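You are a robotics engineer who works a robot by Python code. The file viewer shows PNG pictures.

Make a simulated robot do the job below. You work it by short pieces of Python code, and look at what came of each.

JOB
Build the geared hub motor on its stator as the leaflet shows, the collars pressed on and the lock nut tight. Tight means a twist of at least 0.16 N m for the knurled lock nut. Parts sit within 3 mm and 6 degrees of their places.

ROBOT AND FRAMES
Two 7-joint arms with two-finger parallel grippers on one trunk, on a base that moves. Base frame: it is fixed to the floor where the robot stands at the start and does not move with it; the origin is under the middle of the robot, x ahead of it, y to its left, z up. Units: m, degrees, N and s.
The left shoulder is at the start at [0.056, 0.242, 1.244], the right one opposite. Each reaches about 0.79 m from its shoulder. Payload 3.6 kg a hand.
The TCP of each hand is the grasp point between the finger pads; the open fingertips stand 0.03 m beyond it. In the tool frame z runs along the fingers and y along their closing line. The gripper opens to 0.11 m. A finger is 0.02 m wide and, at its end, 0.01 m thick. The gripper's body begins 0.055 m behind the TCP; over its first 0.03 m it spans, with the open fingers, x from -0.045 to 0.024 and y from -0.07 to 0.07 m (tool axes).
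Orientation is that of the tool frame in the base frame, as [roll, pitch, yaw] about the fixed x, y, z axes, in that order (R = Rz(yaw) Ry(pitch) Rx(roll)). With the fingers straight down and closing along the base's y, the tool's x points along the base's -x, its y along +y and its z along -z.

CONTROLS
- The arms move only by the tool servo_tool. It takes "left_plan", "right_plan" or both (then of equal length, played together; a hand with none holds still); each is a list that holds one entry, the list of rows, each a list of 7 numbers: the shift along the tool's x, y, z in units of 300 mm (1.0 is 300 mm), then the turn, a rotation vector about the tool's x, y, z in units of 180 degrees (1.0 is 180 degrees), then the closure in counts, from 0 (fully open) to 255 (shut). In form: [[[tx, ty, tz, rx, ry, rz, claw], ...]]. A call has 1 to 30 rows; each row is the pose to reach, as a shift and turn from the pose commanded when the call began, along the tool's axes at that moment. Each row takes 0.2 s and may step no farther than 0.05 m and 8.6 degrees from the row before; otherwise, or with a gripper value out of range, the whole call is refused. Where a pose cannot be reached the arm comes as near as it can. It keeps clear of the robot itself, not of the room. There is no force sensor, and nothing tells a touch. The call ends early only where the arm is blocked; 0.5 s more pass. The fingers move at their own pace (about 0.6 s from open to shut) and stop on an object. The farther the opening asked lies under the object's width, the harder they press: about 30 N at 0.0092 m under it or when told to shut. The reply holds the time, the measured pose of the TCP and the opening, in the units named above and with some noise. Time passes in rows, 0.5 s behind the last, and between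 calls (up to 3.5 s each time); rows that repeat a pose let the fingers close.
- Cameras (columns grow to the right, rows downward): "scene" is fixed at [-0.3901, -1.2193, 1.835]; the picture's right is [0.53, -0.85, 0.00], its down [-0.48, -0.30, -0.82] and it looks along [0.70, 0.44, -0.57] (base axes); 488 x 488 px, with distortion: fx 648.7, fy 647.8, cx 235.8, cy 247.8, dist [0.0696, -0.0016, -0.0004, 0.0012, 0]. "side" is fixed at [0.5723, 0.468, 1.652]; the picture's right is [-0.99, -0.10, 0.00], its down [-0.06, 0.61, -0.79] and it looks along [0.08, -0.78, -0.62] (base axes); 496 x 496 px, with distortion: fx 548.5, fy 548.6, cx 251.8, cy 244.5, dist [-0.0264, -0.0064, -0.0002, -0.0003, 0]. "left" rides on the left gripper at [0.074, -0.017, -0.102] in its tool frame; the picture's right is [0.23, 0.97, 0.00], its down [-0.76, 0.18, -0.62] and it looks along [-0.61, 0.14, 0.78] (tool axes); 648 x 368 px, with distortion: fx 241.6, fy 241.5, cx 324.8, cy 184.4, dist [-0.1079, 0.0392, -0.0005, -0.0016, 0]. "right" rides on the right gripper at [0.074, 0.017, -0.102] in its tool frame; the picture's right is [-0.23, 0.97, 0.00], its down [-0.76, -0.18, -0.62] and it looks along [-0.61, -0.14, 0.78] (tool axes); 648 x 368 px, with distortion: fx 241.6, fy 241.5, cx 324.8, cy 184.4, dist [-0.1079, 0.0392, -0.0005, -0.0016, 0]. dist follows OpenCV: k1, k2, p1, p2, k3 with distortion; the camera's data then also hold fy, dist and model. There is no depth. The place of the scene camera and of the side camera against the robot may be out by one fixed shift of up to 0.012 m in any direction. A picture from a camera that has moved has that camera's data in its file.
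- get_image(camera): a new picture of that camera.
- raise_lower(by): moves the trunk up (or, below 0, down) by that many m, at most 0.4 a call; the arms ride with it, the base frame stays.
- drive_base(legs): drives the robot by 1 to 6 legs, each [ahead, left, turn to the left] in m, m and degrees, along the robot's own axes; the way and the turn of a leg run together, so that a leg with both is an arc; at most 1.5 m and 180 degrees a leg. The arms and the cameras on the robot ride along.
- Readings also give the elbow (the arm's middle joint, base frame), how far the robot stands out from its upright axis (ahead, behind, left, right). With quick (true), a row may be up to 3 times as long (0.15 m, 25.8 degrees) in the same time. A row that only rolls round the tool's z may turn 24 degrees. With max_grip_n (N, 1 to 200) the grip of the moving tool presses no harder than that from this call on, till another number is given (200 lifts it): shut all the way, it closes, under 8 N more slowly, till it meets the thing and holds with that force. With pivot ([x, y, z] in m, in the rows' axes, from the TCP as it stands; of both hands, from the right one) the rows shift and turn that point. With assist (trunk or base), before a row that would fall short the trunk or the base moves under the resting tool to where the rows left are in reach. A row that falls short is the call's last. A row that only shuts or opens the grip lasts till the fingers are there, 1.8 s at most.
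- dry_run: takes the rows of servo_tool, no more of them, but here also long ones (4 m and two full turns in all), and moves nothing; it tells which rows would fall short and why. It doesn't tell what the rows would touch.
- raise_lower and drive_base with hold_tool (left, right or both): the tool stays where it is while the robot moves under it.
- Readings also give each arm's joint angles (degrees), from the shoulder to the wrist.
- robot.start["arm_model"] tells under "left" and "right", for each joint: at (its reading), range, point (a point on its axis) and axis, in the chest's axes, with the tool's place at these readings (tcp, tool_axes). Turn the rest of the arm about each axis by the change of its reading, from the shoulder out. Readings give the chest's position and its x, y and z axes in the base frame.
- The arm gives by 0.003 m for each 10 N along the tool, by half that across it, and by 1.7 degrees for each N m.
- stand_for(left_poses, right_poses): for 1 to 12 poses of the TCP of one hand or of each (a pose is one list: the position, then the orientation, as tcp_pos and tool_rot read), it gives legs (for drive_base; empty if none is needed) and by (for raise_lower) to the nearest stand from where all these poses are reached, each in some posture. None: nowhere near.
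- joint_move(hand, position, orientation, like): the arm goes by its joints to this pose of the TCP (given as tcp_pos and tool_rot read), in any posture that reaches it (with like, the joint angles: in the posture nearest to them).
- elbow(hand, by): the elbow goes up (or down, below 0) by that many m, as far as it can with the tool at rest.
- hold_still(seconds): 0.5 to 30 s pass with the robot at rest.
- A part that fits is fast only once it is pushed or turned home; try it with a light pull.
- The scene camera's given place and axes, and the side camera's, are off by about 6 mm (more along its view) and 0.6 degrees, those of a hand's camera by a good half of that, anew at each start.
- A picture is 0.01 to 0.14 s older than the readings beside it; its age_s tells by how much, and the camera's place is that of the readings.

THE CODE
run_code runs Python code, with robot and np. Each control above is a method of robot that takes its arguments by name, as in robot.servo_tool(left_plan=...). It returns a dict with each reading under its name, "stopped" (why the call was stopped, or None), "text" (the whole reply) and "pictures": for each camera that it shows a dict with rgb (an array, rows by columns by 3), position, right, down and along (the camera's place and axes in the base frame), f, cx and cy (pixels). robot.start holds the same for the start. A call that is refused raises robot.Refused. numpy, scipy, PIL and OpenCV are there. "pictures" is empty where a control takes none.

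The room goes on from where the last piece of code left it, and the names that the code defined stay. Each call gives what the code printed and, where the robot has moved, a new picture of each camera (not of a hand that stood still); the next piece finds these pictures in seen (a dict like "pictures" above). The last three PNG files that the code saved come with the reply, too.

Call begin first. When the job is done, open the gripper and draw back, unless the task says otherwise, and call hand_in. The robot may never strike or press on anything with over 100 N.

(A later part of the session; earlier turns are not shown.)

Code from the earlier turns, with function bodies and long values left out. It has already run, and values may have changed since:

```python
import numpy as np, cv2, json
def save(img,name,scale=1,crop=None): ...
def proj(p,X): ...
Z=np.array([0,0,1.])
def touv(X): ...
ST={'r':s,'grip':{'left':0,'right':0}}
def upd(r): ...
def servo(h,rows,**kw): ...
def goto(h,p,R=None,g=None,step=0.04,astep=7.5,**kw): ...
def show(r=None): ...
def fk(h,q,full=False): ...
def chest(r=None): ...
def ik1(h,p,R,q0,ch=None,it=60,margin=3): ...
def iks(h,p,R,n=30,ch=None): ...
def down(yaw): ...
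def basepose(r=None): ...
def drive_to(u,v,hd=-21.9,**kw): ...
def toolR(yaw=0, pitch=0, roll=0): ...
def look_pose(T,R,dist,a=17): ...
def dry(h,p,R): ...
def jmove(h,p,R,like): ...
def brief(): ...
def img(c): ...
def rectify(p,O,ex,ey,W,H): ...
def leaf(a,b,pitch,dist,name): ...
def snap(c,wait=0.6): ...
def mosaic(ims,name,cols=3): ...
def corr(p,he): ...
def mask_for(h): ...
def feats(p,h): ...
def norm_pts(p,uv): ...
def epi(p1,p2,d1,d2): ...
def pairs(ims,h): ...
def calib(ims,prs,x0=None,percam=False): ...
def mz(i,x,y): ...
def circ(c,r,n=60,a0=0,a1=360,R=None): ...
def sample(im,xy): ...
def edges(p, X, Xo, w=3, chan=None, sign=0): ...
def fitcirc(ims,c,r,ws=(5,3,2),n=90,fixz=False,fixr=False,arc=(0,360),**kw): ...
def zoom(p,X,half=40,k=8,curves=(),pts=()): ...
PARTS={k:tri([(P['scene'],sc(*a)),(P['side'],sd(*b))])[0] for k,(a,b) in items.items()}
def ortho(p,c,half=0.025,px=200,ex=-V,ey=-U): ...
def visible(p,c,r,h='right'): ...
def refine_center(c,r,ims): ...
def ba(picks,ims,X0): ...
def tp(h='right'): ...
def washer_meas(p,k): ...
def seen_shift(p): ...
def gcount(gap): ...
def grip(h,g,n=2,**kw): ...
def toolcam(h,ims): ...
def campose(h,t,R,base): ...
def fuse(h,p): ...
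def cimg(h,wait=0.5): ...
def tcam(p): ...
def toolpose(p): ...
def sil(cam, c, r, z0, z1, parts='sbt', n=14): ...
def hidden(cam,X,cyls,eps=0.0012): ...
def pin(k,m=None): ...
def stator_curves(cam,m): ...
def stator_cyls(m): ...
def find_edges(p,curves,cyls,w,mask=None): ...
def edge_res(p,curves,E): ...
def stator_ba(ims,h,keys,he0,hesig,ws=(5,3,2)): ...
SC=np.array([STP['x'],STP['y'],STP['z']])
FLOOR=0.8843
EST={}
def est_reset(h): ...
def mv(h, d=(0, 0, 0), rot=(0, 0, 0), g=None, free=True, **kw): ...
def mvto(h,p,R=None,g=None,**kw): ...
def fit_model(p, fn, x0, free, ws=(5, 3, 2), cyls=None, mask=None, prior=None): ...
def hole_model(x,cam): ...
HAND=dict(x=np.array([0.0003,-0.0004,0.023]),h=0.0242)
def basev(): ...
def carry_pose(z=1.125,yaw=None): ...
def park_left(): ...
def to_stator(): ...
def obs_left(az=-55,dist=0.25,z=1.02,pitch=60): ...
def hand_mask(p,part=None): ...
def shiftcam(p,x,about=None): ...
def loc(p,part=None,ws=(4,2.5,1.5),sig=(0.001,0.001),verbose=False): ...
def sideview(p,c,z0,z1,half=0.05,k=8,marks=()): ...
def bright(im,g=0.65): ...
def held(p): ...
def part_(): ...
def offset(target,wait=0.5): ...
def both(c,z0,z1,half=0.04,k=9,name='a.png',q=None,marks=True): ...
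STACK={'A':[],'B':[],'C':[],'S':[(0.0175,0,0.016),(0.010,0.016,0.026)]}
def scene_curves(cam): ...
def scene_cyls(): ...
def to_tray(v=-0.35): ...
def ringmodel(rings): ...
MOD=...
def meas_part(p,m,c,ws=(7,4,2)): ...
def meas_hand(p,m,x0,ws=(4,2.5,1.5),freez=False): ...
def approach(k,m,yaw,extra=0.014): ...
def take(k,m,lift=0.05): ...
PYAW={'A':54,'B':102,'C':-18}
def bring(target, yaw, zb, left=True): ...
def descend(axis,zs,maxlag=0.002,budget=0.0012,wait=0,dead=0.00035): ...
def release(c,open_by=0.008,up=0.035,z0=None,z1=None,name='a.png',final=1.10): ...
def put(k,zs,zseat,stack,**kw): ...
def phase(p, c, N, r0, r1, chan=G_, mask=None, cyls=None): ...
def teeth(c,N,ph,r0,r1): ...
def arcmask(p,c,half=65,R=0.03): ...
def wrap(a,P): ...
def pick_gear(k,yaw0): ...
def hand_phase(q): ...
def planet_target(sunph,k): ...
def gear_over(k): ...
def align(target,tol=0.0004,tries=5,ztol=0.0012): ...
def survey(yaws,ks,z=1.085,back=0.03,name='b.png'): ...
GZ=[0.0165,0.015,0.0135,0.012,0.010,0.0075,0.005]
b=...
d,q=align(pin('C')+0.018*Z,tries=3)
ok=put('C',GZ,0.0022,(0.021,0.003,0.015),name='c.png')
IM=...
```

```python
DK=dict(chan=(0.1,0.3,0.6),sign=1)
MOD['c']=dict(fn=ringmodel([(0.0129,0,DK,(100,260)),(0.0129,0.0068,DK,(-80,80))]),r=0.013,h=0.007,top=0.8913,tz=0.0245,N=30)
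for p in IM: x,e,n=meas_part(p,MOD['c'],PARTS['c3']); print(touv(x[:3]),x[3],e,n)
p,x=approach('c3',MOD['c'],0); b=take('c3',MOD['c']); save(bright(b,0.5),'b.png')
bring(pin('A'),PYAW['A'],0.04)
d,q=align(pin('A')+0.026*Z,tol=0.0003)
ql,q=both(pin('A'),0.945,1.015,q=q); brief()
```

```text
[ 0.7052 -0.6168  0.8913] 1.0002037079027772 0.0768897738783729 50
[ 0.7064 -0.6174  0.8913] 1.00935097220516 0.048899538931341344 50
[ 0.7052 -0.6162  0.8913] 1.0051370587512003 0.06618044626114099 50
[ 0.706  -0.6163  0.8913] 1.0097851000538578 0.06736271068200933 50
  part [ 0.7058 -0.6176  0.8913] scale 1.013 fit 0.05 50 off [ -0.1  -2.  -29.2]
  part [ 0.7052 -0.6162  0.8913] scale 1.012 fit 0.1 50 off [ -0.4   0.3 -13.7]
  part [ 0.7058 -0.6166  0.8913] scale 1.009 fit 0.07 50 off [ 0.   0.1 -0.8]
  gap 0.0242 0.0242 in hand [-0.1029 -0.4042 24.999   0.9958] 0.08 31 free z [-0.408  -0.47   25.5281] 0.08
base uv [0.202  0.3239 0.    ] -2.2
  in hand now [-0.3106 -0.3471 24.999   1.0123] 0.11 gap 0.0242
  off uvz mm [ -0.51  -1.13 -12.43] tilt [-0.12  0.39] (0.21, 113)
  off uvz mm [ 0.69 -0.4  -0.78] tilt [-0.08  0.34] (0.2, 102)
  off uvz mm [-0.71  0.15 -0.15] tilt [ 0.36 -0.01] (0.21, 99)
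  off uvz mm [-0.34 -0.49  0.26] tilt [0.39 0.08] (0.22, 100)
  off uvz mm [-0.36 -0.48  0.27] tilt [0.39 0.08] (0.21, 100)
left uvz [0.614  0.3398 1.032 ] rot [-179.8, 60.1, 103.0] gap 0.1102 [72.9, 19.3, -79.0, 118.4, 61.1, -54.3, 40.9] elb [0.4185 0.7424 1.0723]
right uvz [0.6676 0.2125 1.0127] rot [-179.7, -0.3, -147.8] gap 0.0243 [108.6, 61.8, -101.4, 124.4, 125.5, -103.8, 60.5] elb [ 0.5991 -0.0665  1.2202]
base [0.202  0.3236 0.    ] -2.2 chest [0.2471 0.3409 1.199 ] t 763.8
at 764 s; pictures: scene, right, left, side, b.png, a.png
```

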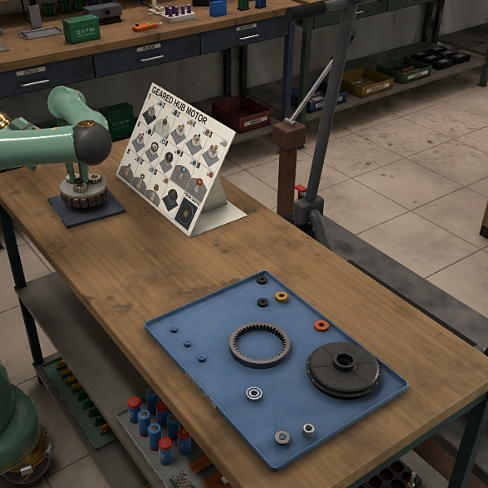

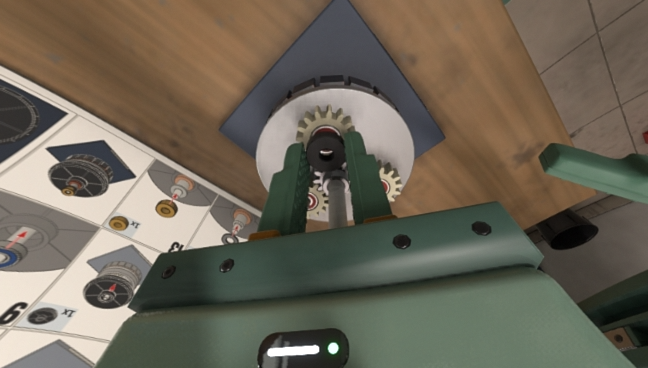

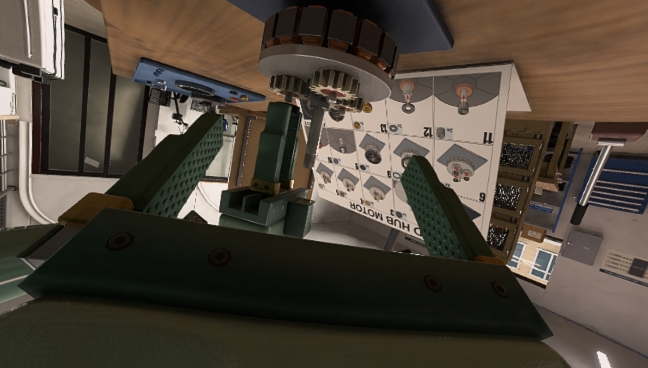

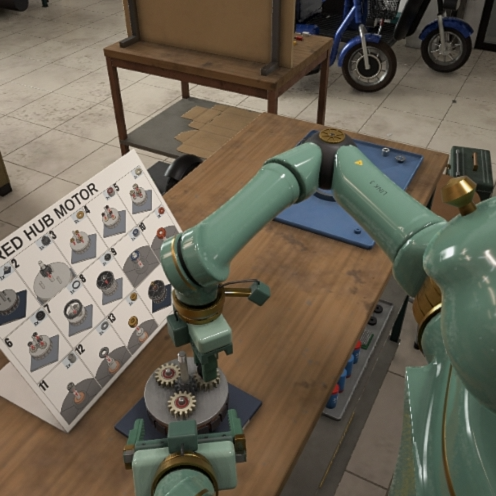

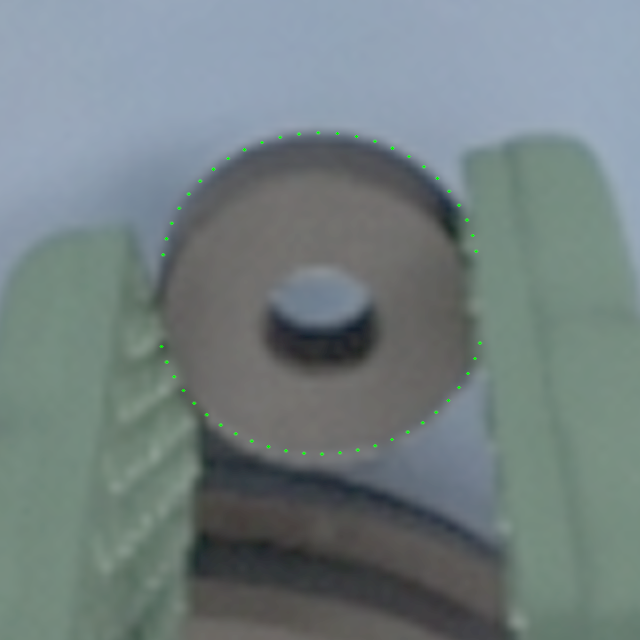

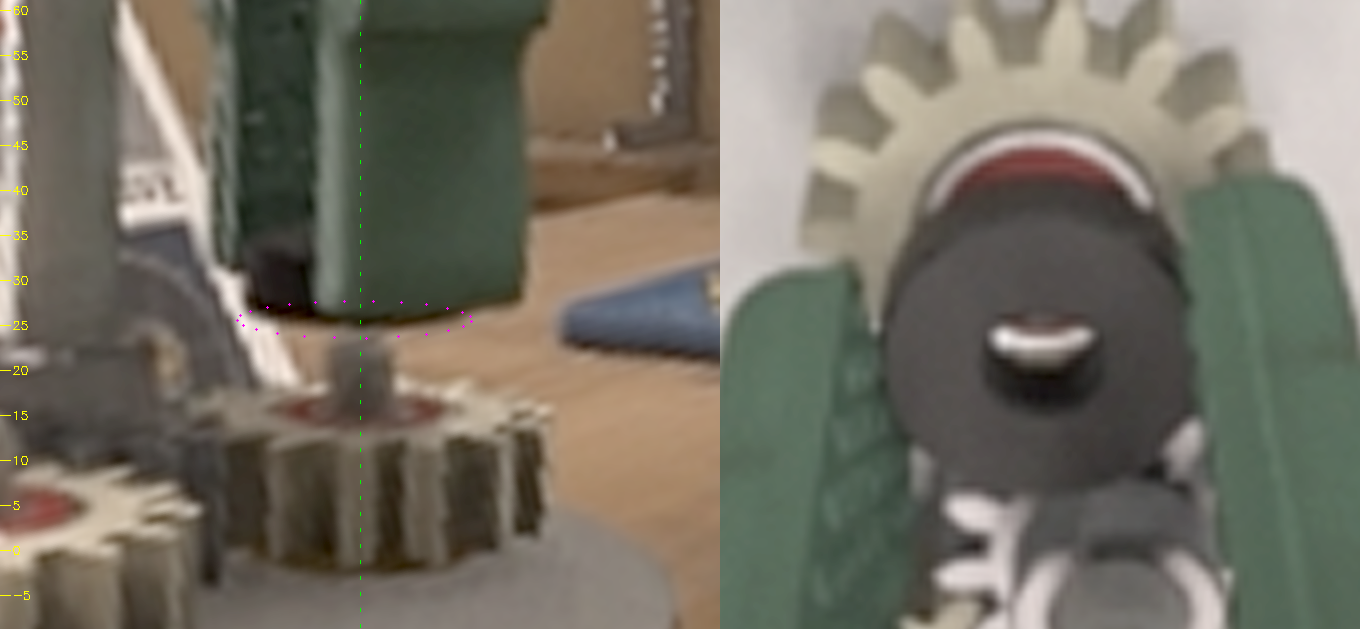

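```python
x,e,n=meas_hand(q,MOD['c'],[0.0005,-0.0003,0.0239]); print(x,e)
HAND.update(x=np.array([0.0005,-0.0002,0.0239]),h=0.0065)
d,q=offset(pin('A')); print(touv(d)*1e3)
lag,q=descend(pin('A'),[0.025,0.0235,0.022,0.0205,0.019,0.0175,0.016,0.015],maxlag=0.0025,budget=0.0008)
ql,q=both(pin('A'),0.945,1.015,q=q)
```

```text
[ 0.0003 -0.0001  0.0239  1.0028] 0.18840474890295594
[  0.2094  -0.1364 -27.3099]
  z 25.0 seen 25.6 lag 0.6 off [ 0.58 -0.01] gap 0.0242 (0.16, 96) in hand [-0.   0.2] 1.006 0.24
  z 23.5 seen 23.6 lag 0.1 off [-0.16  0.07] gap 0.0242 (0.17, 95) in hand [-0.1  0.2] 1.003 0.21
  z 22.0 seen 22.6 lag 0.6 off [0.1  0.22] gap 0.0242 (0.18, 93) in hand [-0.2  0. ] 0.993 0.12
  z 20.5 seen 20.2 lag -0.3 off [0.53 0.11] gap 0.0242 (0.2, 91) in hand [-0.1  0.1] 1.006 0.17
  z 19.0 seen 20.2 lag 1.2 off [0.14 0.49] gap 0.0242 (0.16, 91) in hand [-0.1  0.1] 1.009 0.17
  z 17.5 seen 17.9 lag 0.4 off [ 0.05 -0.06] gap 0.0242 (0.25, 89) in hand [-0.1  0. ] 1.001 0.10
  z 16.0 seen 16.9 lag 0.9 off [0.37 0.12] gap 0.0242 (0.24, 87) in hand [-0.1 -0.1] 0.999 0.06
  z 15.0 seen 16.9 lag 1.9 off [0.24 0.19] gap 0.0242 (0.2, 87) in hand [-0.1  0. ] 0.999 0.06
at 770 s; pictures: scene, right, side, a.png
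```

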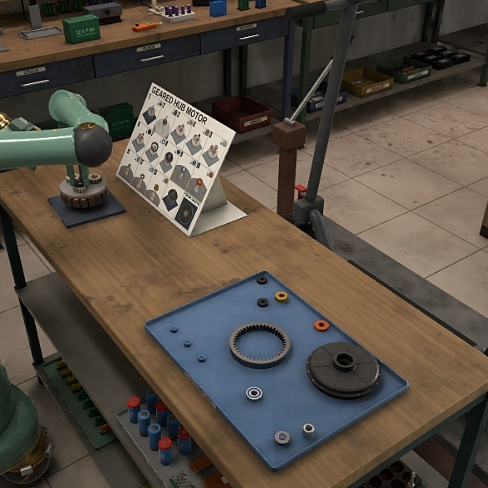

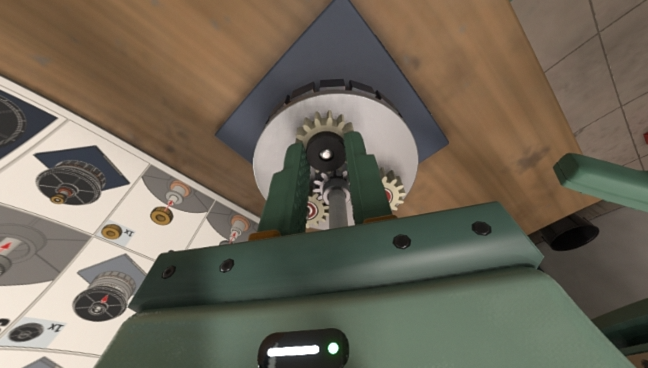

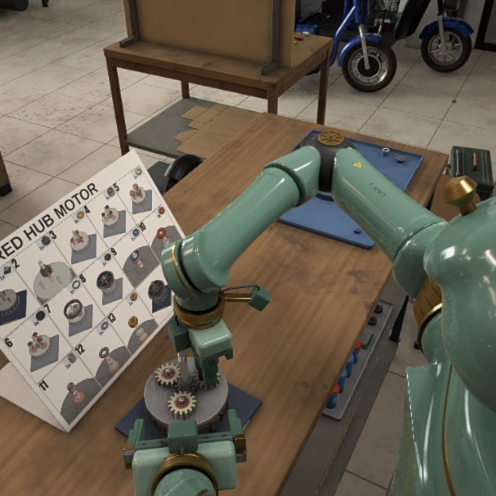

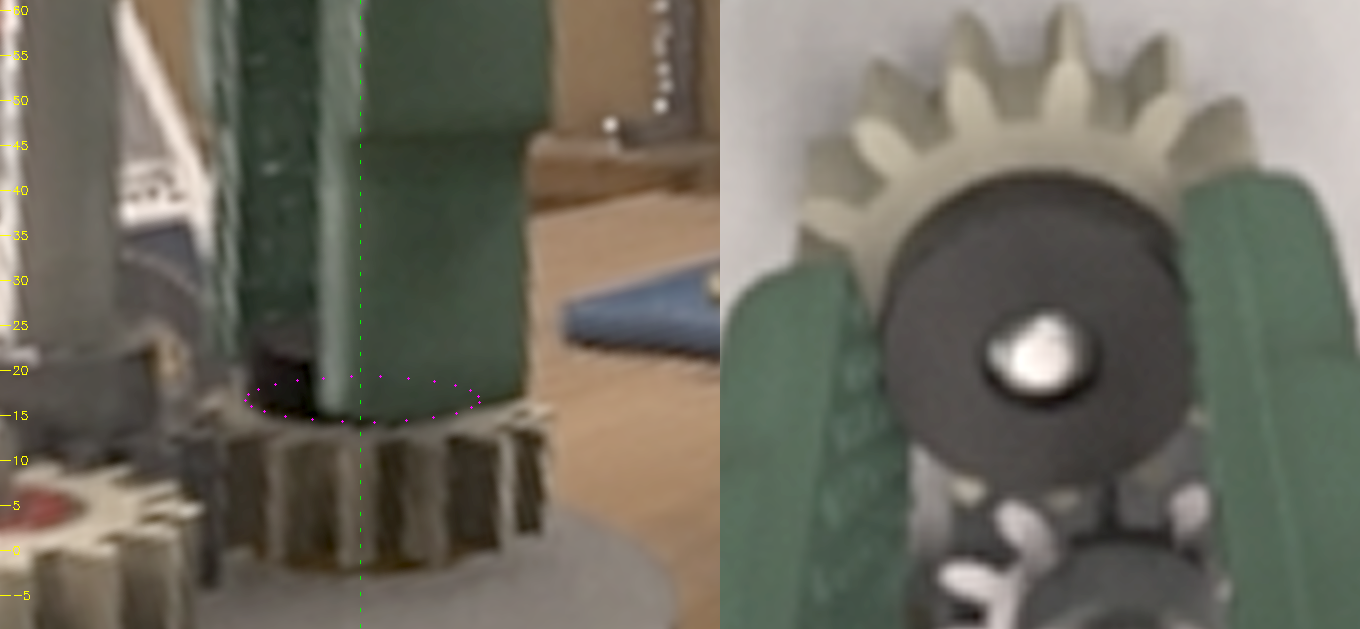

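```python
def press(axis,steps,dz=0.001,lag0=0.0):
    d,q=offset(np.r_[axis[:2],SC[2]],0); zc=-d[2]-lag0; out=[]
    for i in range(steps):
        mv('right',(0,0,-dz),free=False,nmin=2); zc-=dz
        d,q=offset(np.r_[axis[:2],SC[2]],0); sl=''
        if HAND.get('m') and HAND['m'].get('track',True):
            x,e,n=meas_hand(q,HAND['m'],HAND['x'],ws=(3,1.5)); sl=f'in hand {((x[:2]-HAND["x"][:2])*1e3).round(1)} {x[3]:.3f} {e:.2f}'
        print(f'  cmd {zc*1e3:.1f} seen {-d[2]*1e3:.1f} lag {(-d[2]-zc)*1e3:.1f} off',(touv(d)[:2]*1e3).round(2),'tcp z',ST['r']['right_tcp_pos'][2],'gap',ST['r']['right_finger_gap'],ST['r']['right_tool_rot'],sl)
        if ST['r'].get('stopped'): break
    return -d[2]-zc,q
lag,q=press(pin('A'),7,lag0=0.0019)
ql,q=both(pin('A'),0.945,1.015,q=q)
```

```text
cmd 14.0 seen 16.8 lag 2.9 off [0.26 0.16] tcp z 1.0026 gap 0.0242 [-180.0, -0.3, -147.8] in hand [-0.2  0. ] 1.000 0.07
  cmd 13.0 seen 16.9 lag 4.0 off [0.15 0.25] tcp z 1.0026 gap 0.0242 [-179.9, -0.3, -147.9] in hand [-0.1  0.1] 1.000 0.06
  cmd 12.0 seen 16.9 lag 5.0 off [0.19 0.22] tcp z 1.0026 gap 0.0242 [-179.8, -0.2, -147.9] in hand [-0.1  0.1] 0.999 0.07
  cmd 11.0 seen 17.0 lag 6.0 off [0.16 0.24] tcp z 1.0026 gap 0.0242 [-179.8, -0.2, -147.9] in hand [-0.1  0.1] 0.999 0.06
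  cmd 10.0 seen 17.0 lag 7.0 off [0.16 0.23] tcp z 1.0025 gap 0.0242 [-179.8, -0.2, -147.9] in hand [-0.1  0.1] 1.000 0.07
  cmd 9.0 seen 17.0 lag 8.0 off [0.12 0.23] tcp z 1.0025 gap 0.0243 [-179.8, -0.1, -147.8] in hand [-0.1  0.1] 1.000 0.07
  cmd 8.0 seen 17.0 lag 9.1 off [0.15 0.24] tcp z 1.0025 gap 0.0243 [-179.6, -0.2, -147.8] in hand [-0.1  0.1] 0.999 0.06
at 774 s; pictures: scene, side, a.png
```

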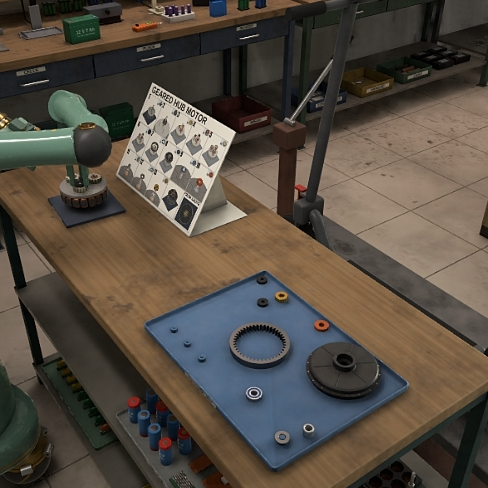

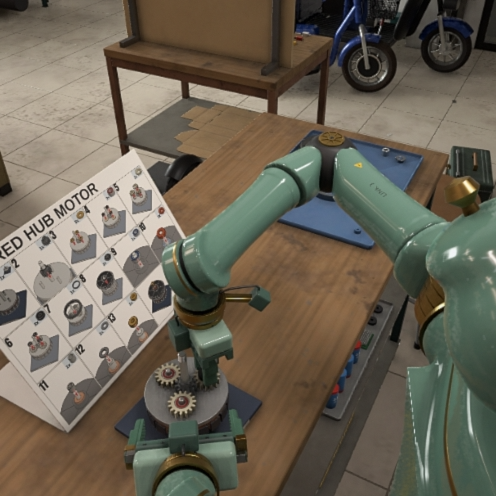

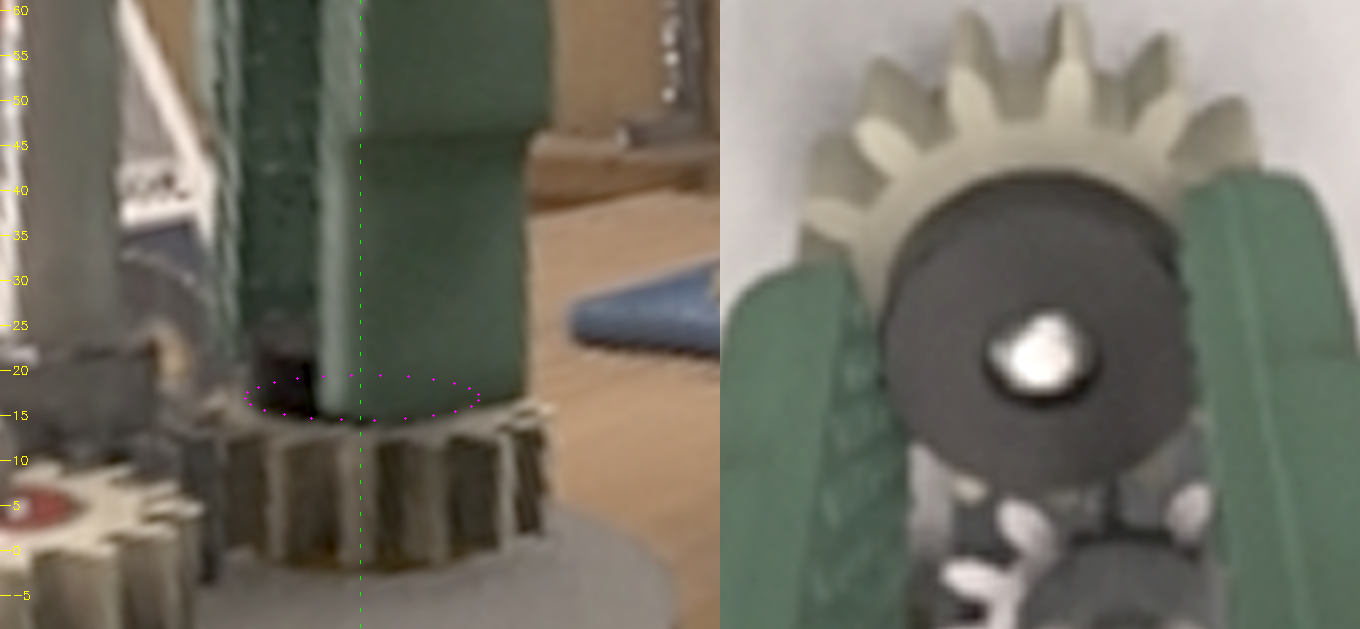

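```python
mv('right',(0,0,0.008),free=False,step=0.003); est_reset('right')
q,ql=release(pin('A'),up=0.04,final=1.05)
def left_look(az,dist,z,pitch=65):
    obs_left(az,dist,z,pitch); return loc(cimg('left'),None,sig=(0.003,0.003))
ql=left_look(-40,0.25,0.975,68); brief()
mosaic([bright(sideview(ql,pin(k),0.945,0.995,0.03,12),0.5) for k in 'AB'],'b.png',2)
```

```text
left uvz [0.5901 0.322  1.0042] rot [-179.8, 67.7, 118.4] gap 0.1102 [52.9, 14.2, -77.4, 125.3, 28.5, -68.4, 61.1] elb [0.3776 0.6958 0.9837]
right uvz [0.667  0.2111 1.0509] rot [-179.8, -0.2, -147.8] gap 0.0323 [114.0, 61.8, -100.2, 123.9, 133.2, -108.6, 62.1] elb [ 0.5968 -0.0663  1.2368]
base [0.202  0.3236 0.    ] -2.2 chest [0.2471 0.3413 1.2001] t 779.7
at 780 s; pictures: scene, right, left, side, a.png, b.png
```

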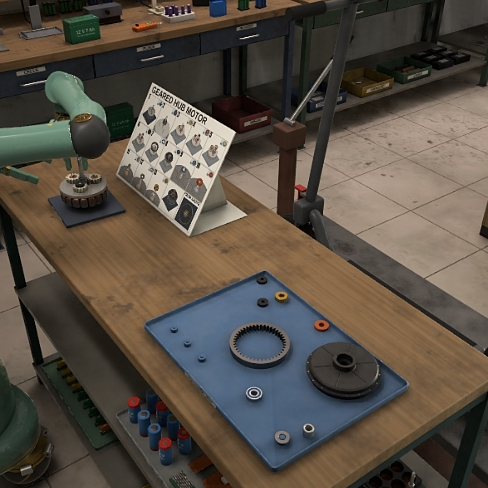

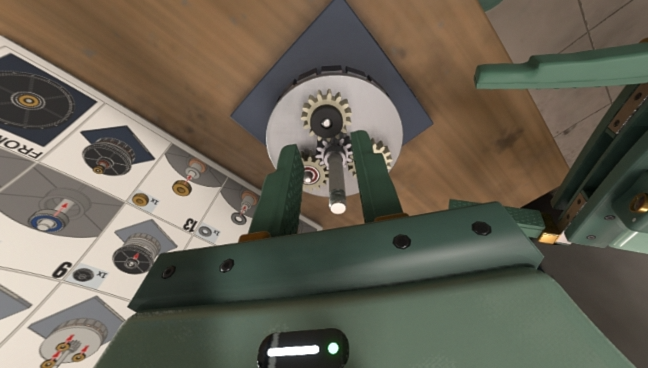

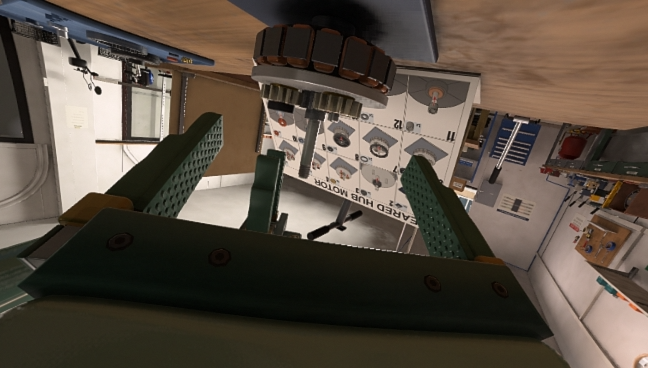

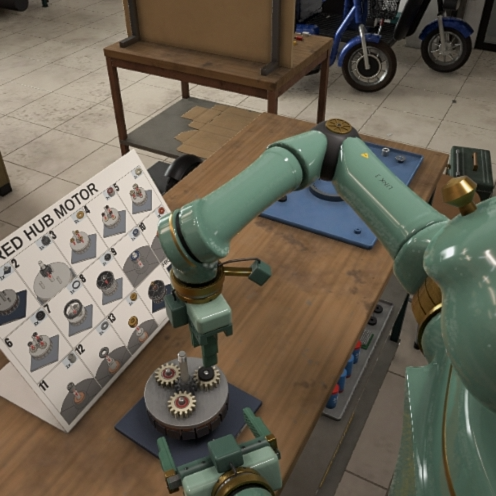

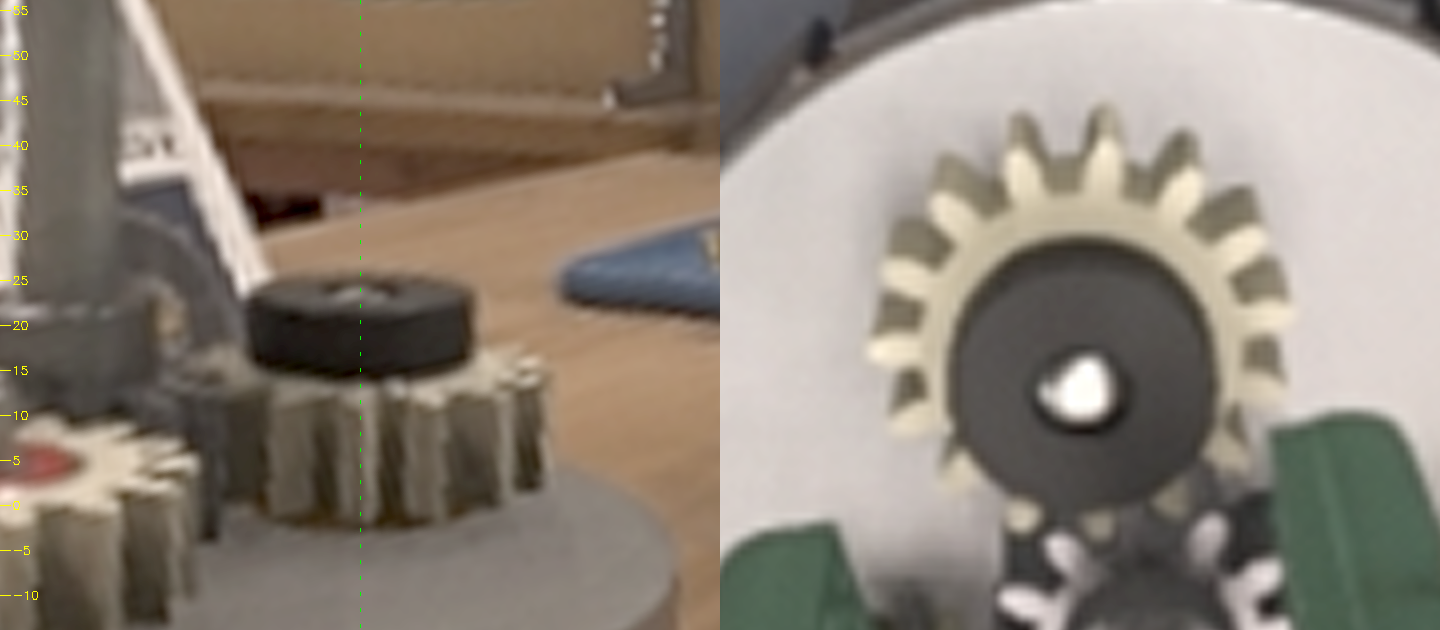

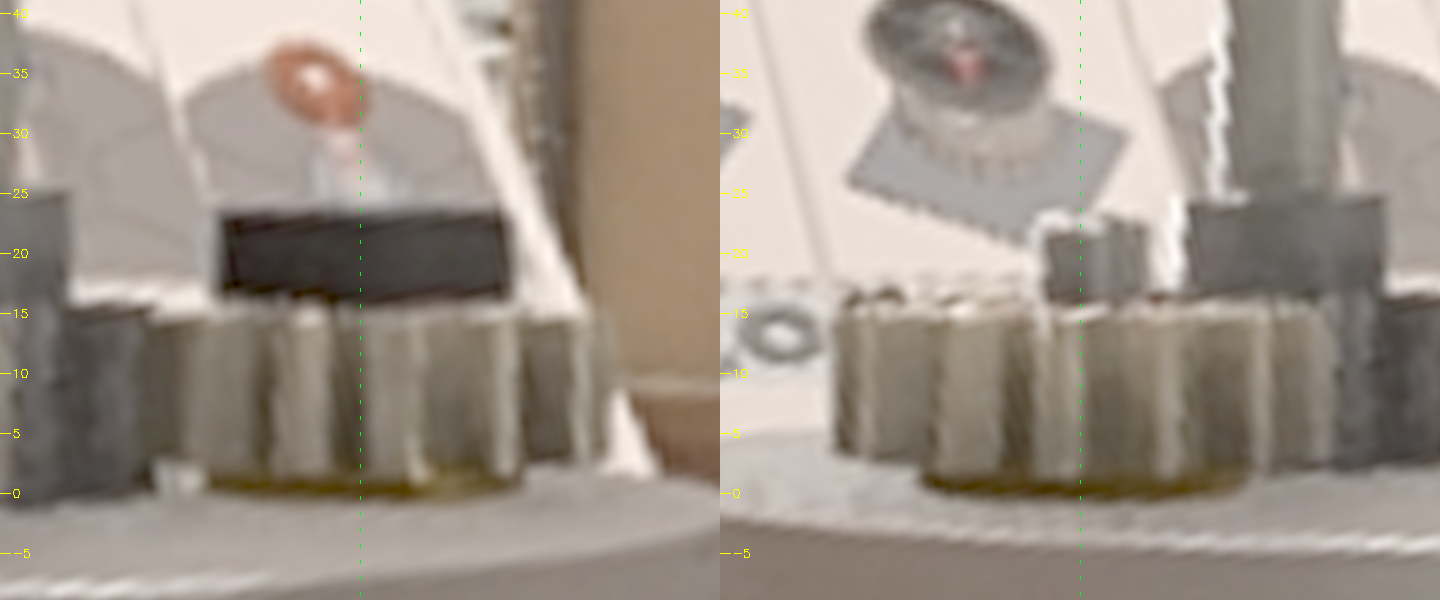

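```python
def collar_z(ql,k):
    # height of the collar's top in a level side view: dark to bright edge
    c=pin(k); d=c-ql['position'];d[2]=0;d/=np.linalg.norm(d); ex=np.cross(d,Z); zs=np.arange(0.018,0.034,0.0001); out=[]
    for o in(-0.008,-0.006,0.006,0.008):
        v=sample(ql['rgb'].astype(float),proj(ql,[c+o*ex+z*Z for z in zs])).mean(1); g=v[10:]-v[:-10]; out.append(round(zs[5:-5][g.argmax()]*1e3,1))
    return out
def pull_test(k,N=3,up=0.005):
    grip('right',gcount(0.036),max_grip_n=N)
    HAND.update(x=np.array([0,0,0.0245]),h=0.007,r=0.013,m=dict(MOD['c'],track=False))
    d,q=align(pin(k)+0.021*Z,tries=3); d,q=align(pin(k)+0.0168*Z,tries=2)
    grip('right',255,2,max_grip_n=N); upd(robot.hold_still(seconds=2.0)); print('gap',ST['r']['right_finger_gap'])
    tiles=[]
    for i in range(3):
        if i: mv('right',(0,0,up/2),step=0.001,free=False)
        d,q=offset(pin(k)); ql=loc(cimg('left',0),None,sig=(0.003,0.003)); print('  hand at',round(-d[2]*1e3,1),'gap',ST['r']['right_finger_gap'])
        tiles.append(np.vstack([bright(sideview(ql,pin(k),0.96,0.995,0.025,10),0.5)[:340,:500],zoom(q,pin(k)+0.02*Z,25,10)[:500,:500]]))
    grip('right',gcount(0.036),max_grip_n=15); mv('right',(0,0,0.03)); ql=loc(cimg('left'),None,sig=(0.003,0.003)); print('top after',collar_z(ql,k))
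    mosaic(tiles,'a.png',3); return ql
print('top before',collar_z(ql,'A'))
ql=pull_test('A')
```

```text
top before [np.float64(23.9), np.float64(23.4), np.float64(23.9), np.float64(32.0)]
  off uvz mm [ -0.48   0.03 -41.94] tilt [0.23 0.04] (0.12, 101)
  off uvz mm [-0.14 -0.46 -0.49] tilt [0.23 0.07] (0.19, 87)
  off uvz mm [-0.08  0.39 -0.04] tilt [0.24 0.06] (0.2, 86)
  off uvz mm [-0.09  0.33 -4.24] tilt [0.24 0.06] (0.18, 86)
  off uvz mm [-0.3  -0.33 -0.06] tilt [0.24 0.04] (0.16, 82)
gap 0.0252
  hand at 17.0 gap 0.0252
  hand at 20.2 gap 0.0253
  hand at 22.4 gap 0.0003
top after [np.float64(23.8), np.float64(23.3), np.float64(33.4), np.float64(31.9)]
at 795 s; pictures: scene, right, side, a.png
```

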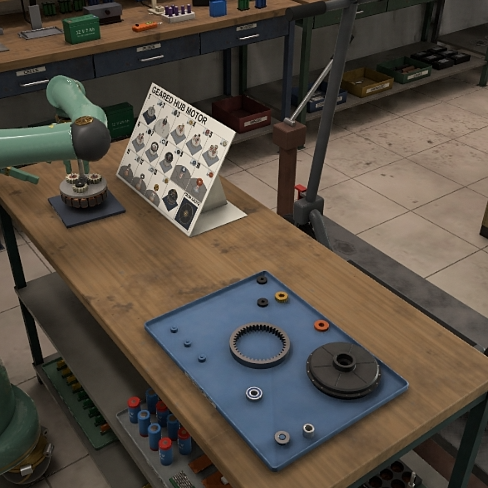

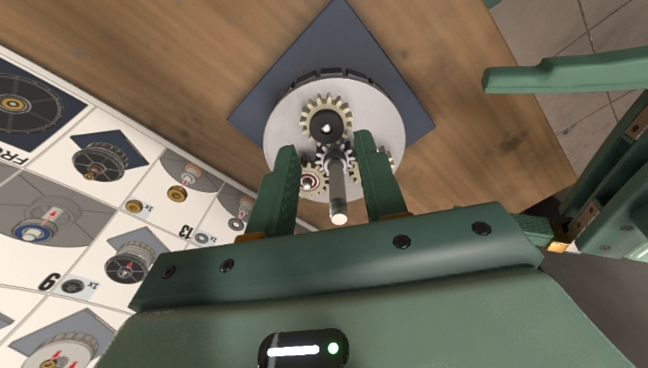

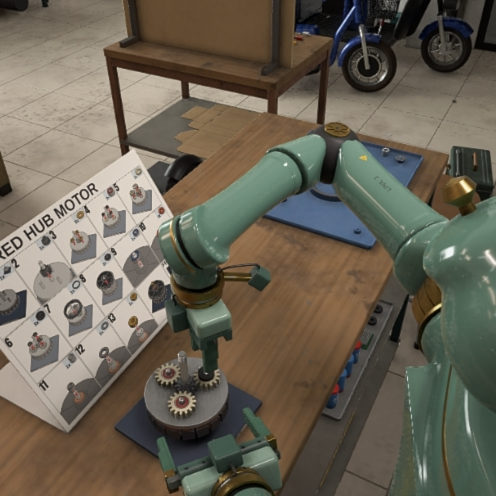

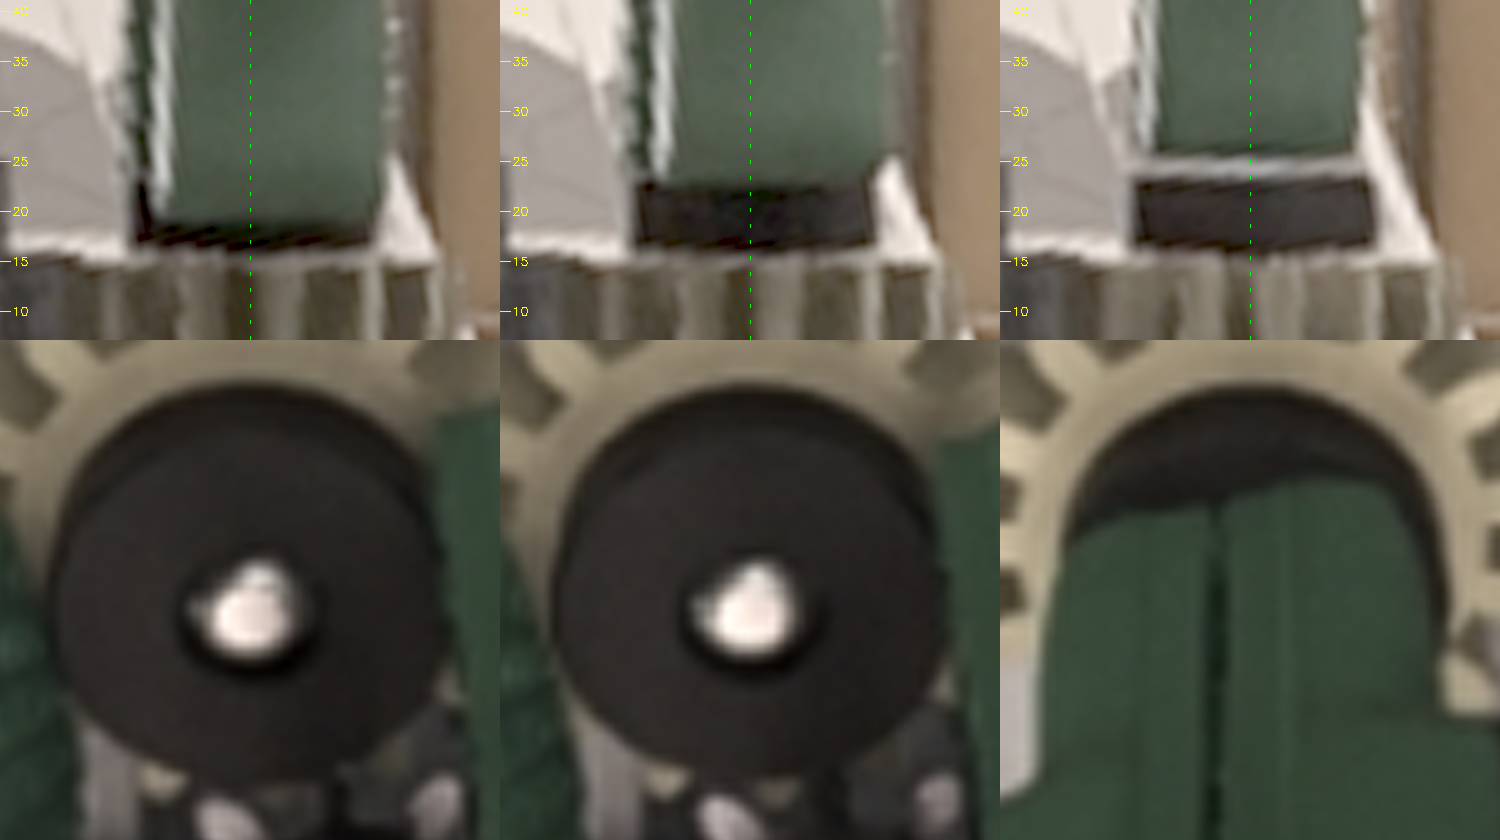

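```python
def top_press(axis,ztop,gap,over,step=0.002,name='a.png',z0=0.96,half=0.025):
    grip('right',gcount(gap),max_grip_n=30)
    HAND.update(x=np.array([0,-0.0003,0.029]),h=0.001,r=0.002,m=None)
    d,q=align(axis+(ztop+0.004)*Z,tries=3,tol=0.0006)
    ql0=loc(cimg('left',0),None,sig=(0.003,0.003)); c0=ST['r']['chest position']
    lag,q=press(axis,int(round((over+0.004)/step)),step)
    ql1=loc(cimg('left',0),None,sig=(0.003,0.003)); print('chest moved',(np.array(ST['r']['chest position'])-c0)*1e3)
    mv('right',(0,0,lag+0.002),free=False,step=0.004); est_reset('right'); mv('right',(0,0,0.02))
    ql2=loc(cimg('left'),None,sig=(0.003,0.003))
    mosaic([bright(sideview(a,axis,z0,z0+0.04,half,10),0.5)[:390,:int(half*2e4)-2] for a in(ql0,ql1,ql2)],name,3); return ql2
ql=top_press(pin('A'),0.0235,0.010,0.014); print(collar_z(ql,'A'))
```

```text
off uvz mm [ -0.04   0.33 -26.94] tilt [-0.07 -0.14] (0.18, 93)
  off uvz mm [ 0.26 -0.4  -0.77] tilt [-0.05 -0.16] (0.17, 90)
  cmd 26.3 seen 24.5 lag -1.8 off [-0.26 -0.85] tcp z 1.0094 gap 0.0099 [179.9, -0.1, -147.9] 
  cmd 24.3 seen 23.0 lag -1.2 off [ 0.65 -0.43] tcp z 1.0086 gap 0.0099 [180.0, 0.0, -147.9] 
  cmd 22.3 seen 22.7 lag 0.4 off [ 0.32 -0.5 ] tcp z 1.0082 gap 0.01 [180.0, 0.0, -147.9] 
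  cmd 20.3 seen 22.6 lag 2.3 off [ 0.39 -0.59] tcp z 1.0081 gap 0.01 [-179.9, 0.0, -147.9] 
  cmd 18.3 seen 22.6 lag 4.3 off [ 0.34 -0.54] tcp z 1.0081 gap 0.01 [179.9, 0.2, -147.8] 
  cmd 16.3 seen 22.6 lag 6.3 off [ 0.39 -0.62] tcp z 1.0082 gap 0.01 [-179.8, 0.2, -147.8] 
  cmd 14.3 seen 22.6 lag 8.4 off [ 0.39 -0.71] tcp z 1.0081 gap 0.01 [-179.8, 0.2, -147.8] 
  cmd 12.3 seen 22.6 lag 10.3 off [ 0.43 -0.71] tcp z 1.0081 gap 0.01 [-179.7, 0.3, -147.8] 
  cmd 10.3 seen 22.6 lag 12.3 off [ 0.48 -0.71] tcp z 1.0081 gap 0.01 [-179.7, 0.3, -147.8] 
chest moved [-1.8 -0.8 -0.1]
[np.float64(23.9), np.float64(23.4), np.float64(23.9), np.float64(32.1)]
at 806 s; pictures: scene, right, side, a.png
```

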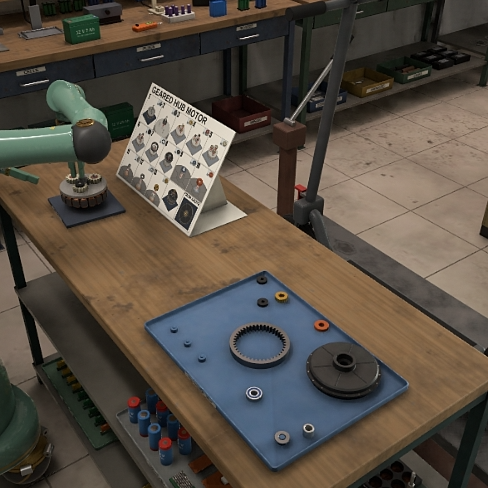

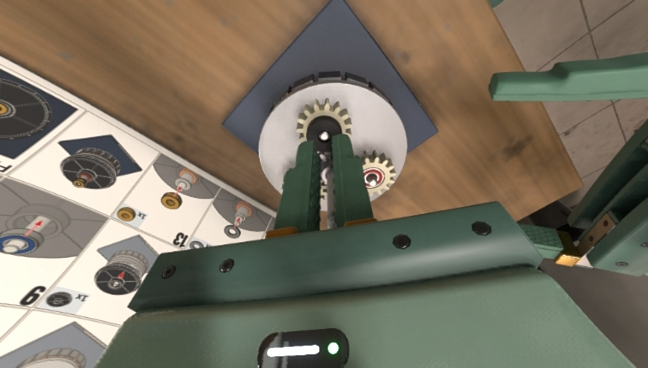

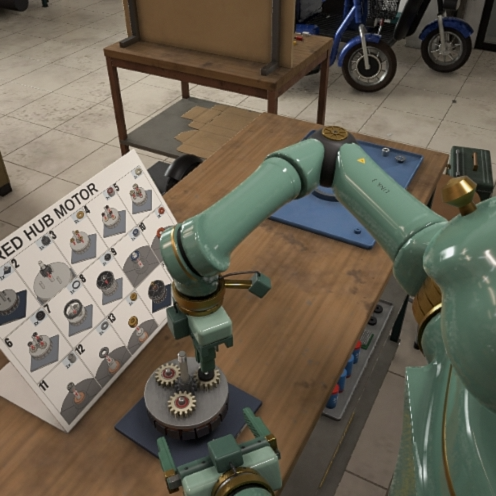

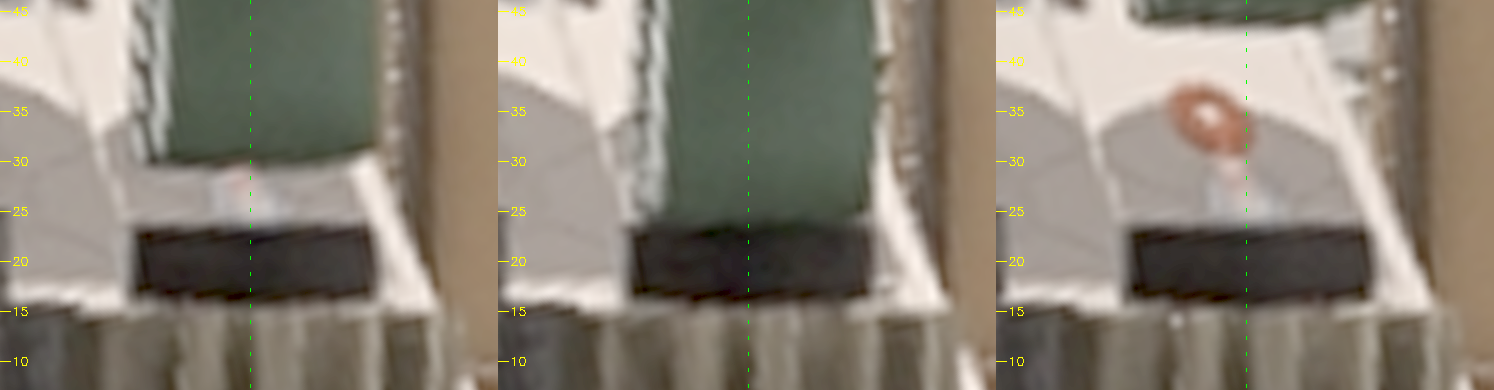

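```python
STACK['A'].append((0.013,0.016,0.0235))
mv('right',(0,0,1.10-EST['right'][0][2]))
MOD['c']['top']=0.8918; MOD['c']['tz']=0.0235
to_tray(-0.18); IM=[]; k='c1'
for yaw,pitch,z in ((0,0,0.95),(90,0,0.95),(45,20,0.95)):
    R=toolR(yaw,pitch); r=goto('right',np.r_[PARTS[k][:2],z]+0.1*np.sin(np.radians(pitch))*toolR(yaw,0)[:,0],R,g=gcount(0.07)); IM.append(cimg('right'))
    x,e,n=meas_part(IM[-1],MOD['c'],PARTS[k]); print(touv(x[:3]),x[3],e)
PARTS[k][:2]=x[:2]
mosaic([bright(ortho(p,np.r_[x[:2],z],0.05,500),0.7) for z in (FLOOR,0.894) for p in IM],'c.png',3)
p,x=approach('c2',MOD['c'],0); b=take('c2',MOD['c']); save(bright(b,0.5),'b.png')
bring(pin('B'),PYAW['B'],0.04)
d,q=align(pin('B')+0.026*Z,tol=0.0003)
ql,q=both(pin('B'),0.945,1.015,q=q); brief()
```

```text
base uv [ 0.1922 -0.1828  0.    ] -2.0
[ 0.8741 -0.3297  0.8918] 1.0068787854322567 0.06540934350473057
[ 0.8749 -0.3294  0.8918] 1.011782350975652 0.11463020760639187
[ 0.8746 -0.3292  0.8918] 0.9959366361380124 0.06688744242909406
  part [ 0.8233 -0.3962  0.8918] scale 1.001 fit 0.08 50 off [ -0.1  -0.5 -29.6]
  part [ 0.8229 -0.3971  0.8918] scale 0.996 fit 0.06 50 off [ -1.1  -0.4 -12.8]
  part [ 0.8234 -0.3971  0.8918] scale 1.004 fit 0.1 47 off [ 0.9 -0.3 -0.1]
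  part [ 0.8241 -0.398   0.8918] scale 1.005 fit 0.08 48 off [ 0.5 -0.4 -0.9]
  gap 0.0247 0.0247 in hand [-0.2775 -0.3286 24.0996  1.0047] 0.07 31 free z [ 0.018  -0.2538 23.6129] 0.06
base uv [0.1862 0.331  0.    ] -1.6
  in hand now [-0.2585 -0.3205 24.0996  1.0022] 0.09 gap 0.0247
  off uvz mm [ -1.14  -1.93 -15.93] tilt [0.06 0.11] (0.13, 101)
  off uvz mm [ 0.74  0.57 -0.42] tilt [0.04 0.12] (0.16, 99)
  off uvz mm [ 0.25 -0.73  0.6 ] tilt [0.04 0.09] (0.14, 101)
  off uvz mm [0.36 0.1  0.07] tilt [0.03 0.13] (0.16, 101)
  off uvz mm [0.36 0.02 0.09] tilt [0.02 0.1 ] (0.13, 100)
left uvz [0.6159 0.3403 1.0348] rot [179.2, 60.3, 102.8] gap 0.1102 [68.3, 15.3, -74.0, 113.7, 63.3, -57.8, 35.1] elb [0.4038 0.7284 1.0543]
right uvz [0.6739 0.2699 1.0117] rot [-179.9, -0.1, -100.0] gap 0.0247 [87.2, 51.9, -76.8, 116.0, 127.2, -120.2, 22.6] elb [ 0.6114 -0.0089  1.1733]
base [0.1862 0.3307 0.    ] -1.6 chest [0.2303 0.3489 1.2036] t 850.3
at 850 s; pictures: scene, right, left, side, c.png, b.png, a.png
```

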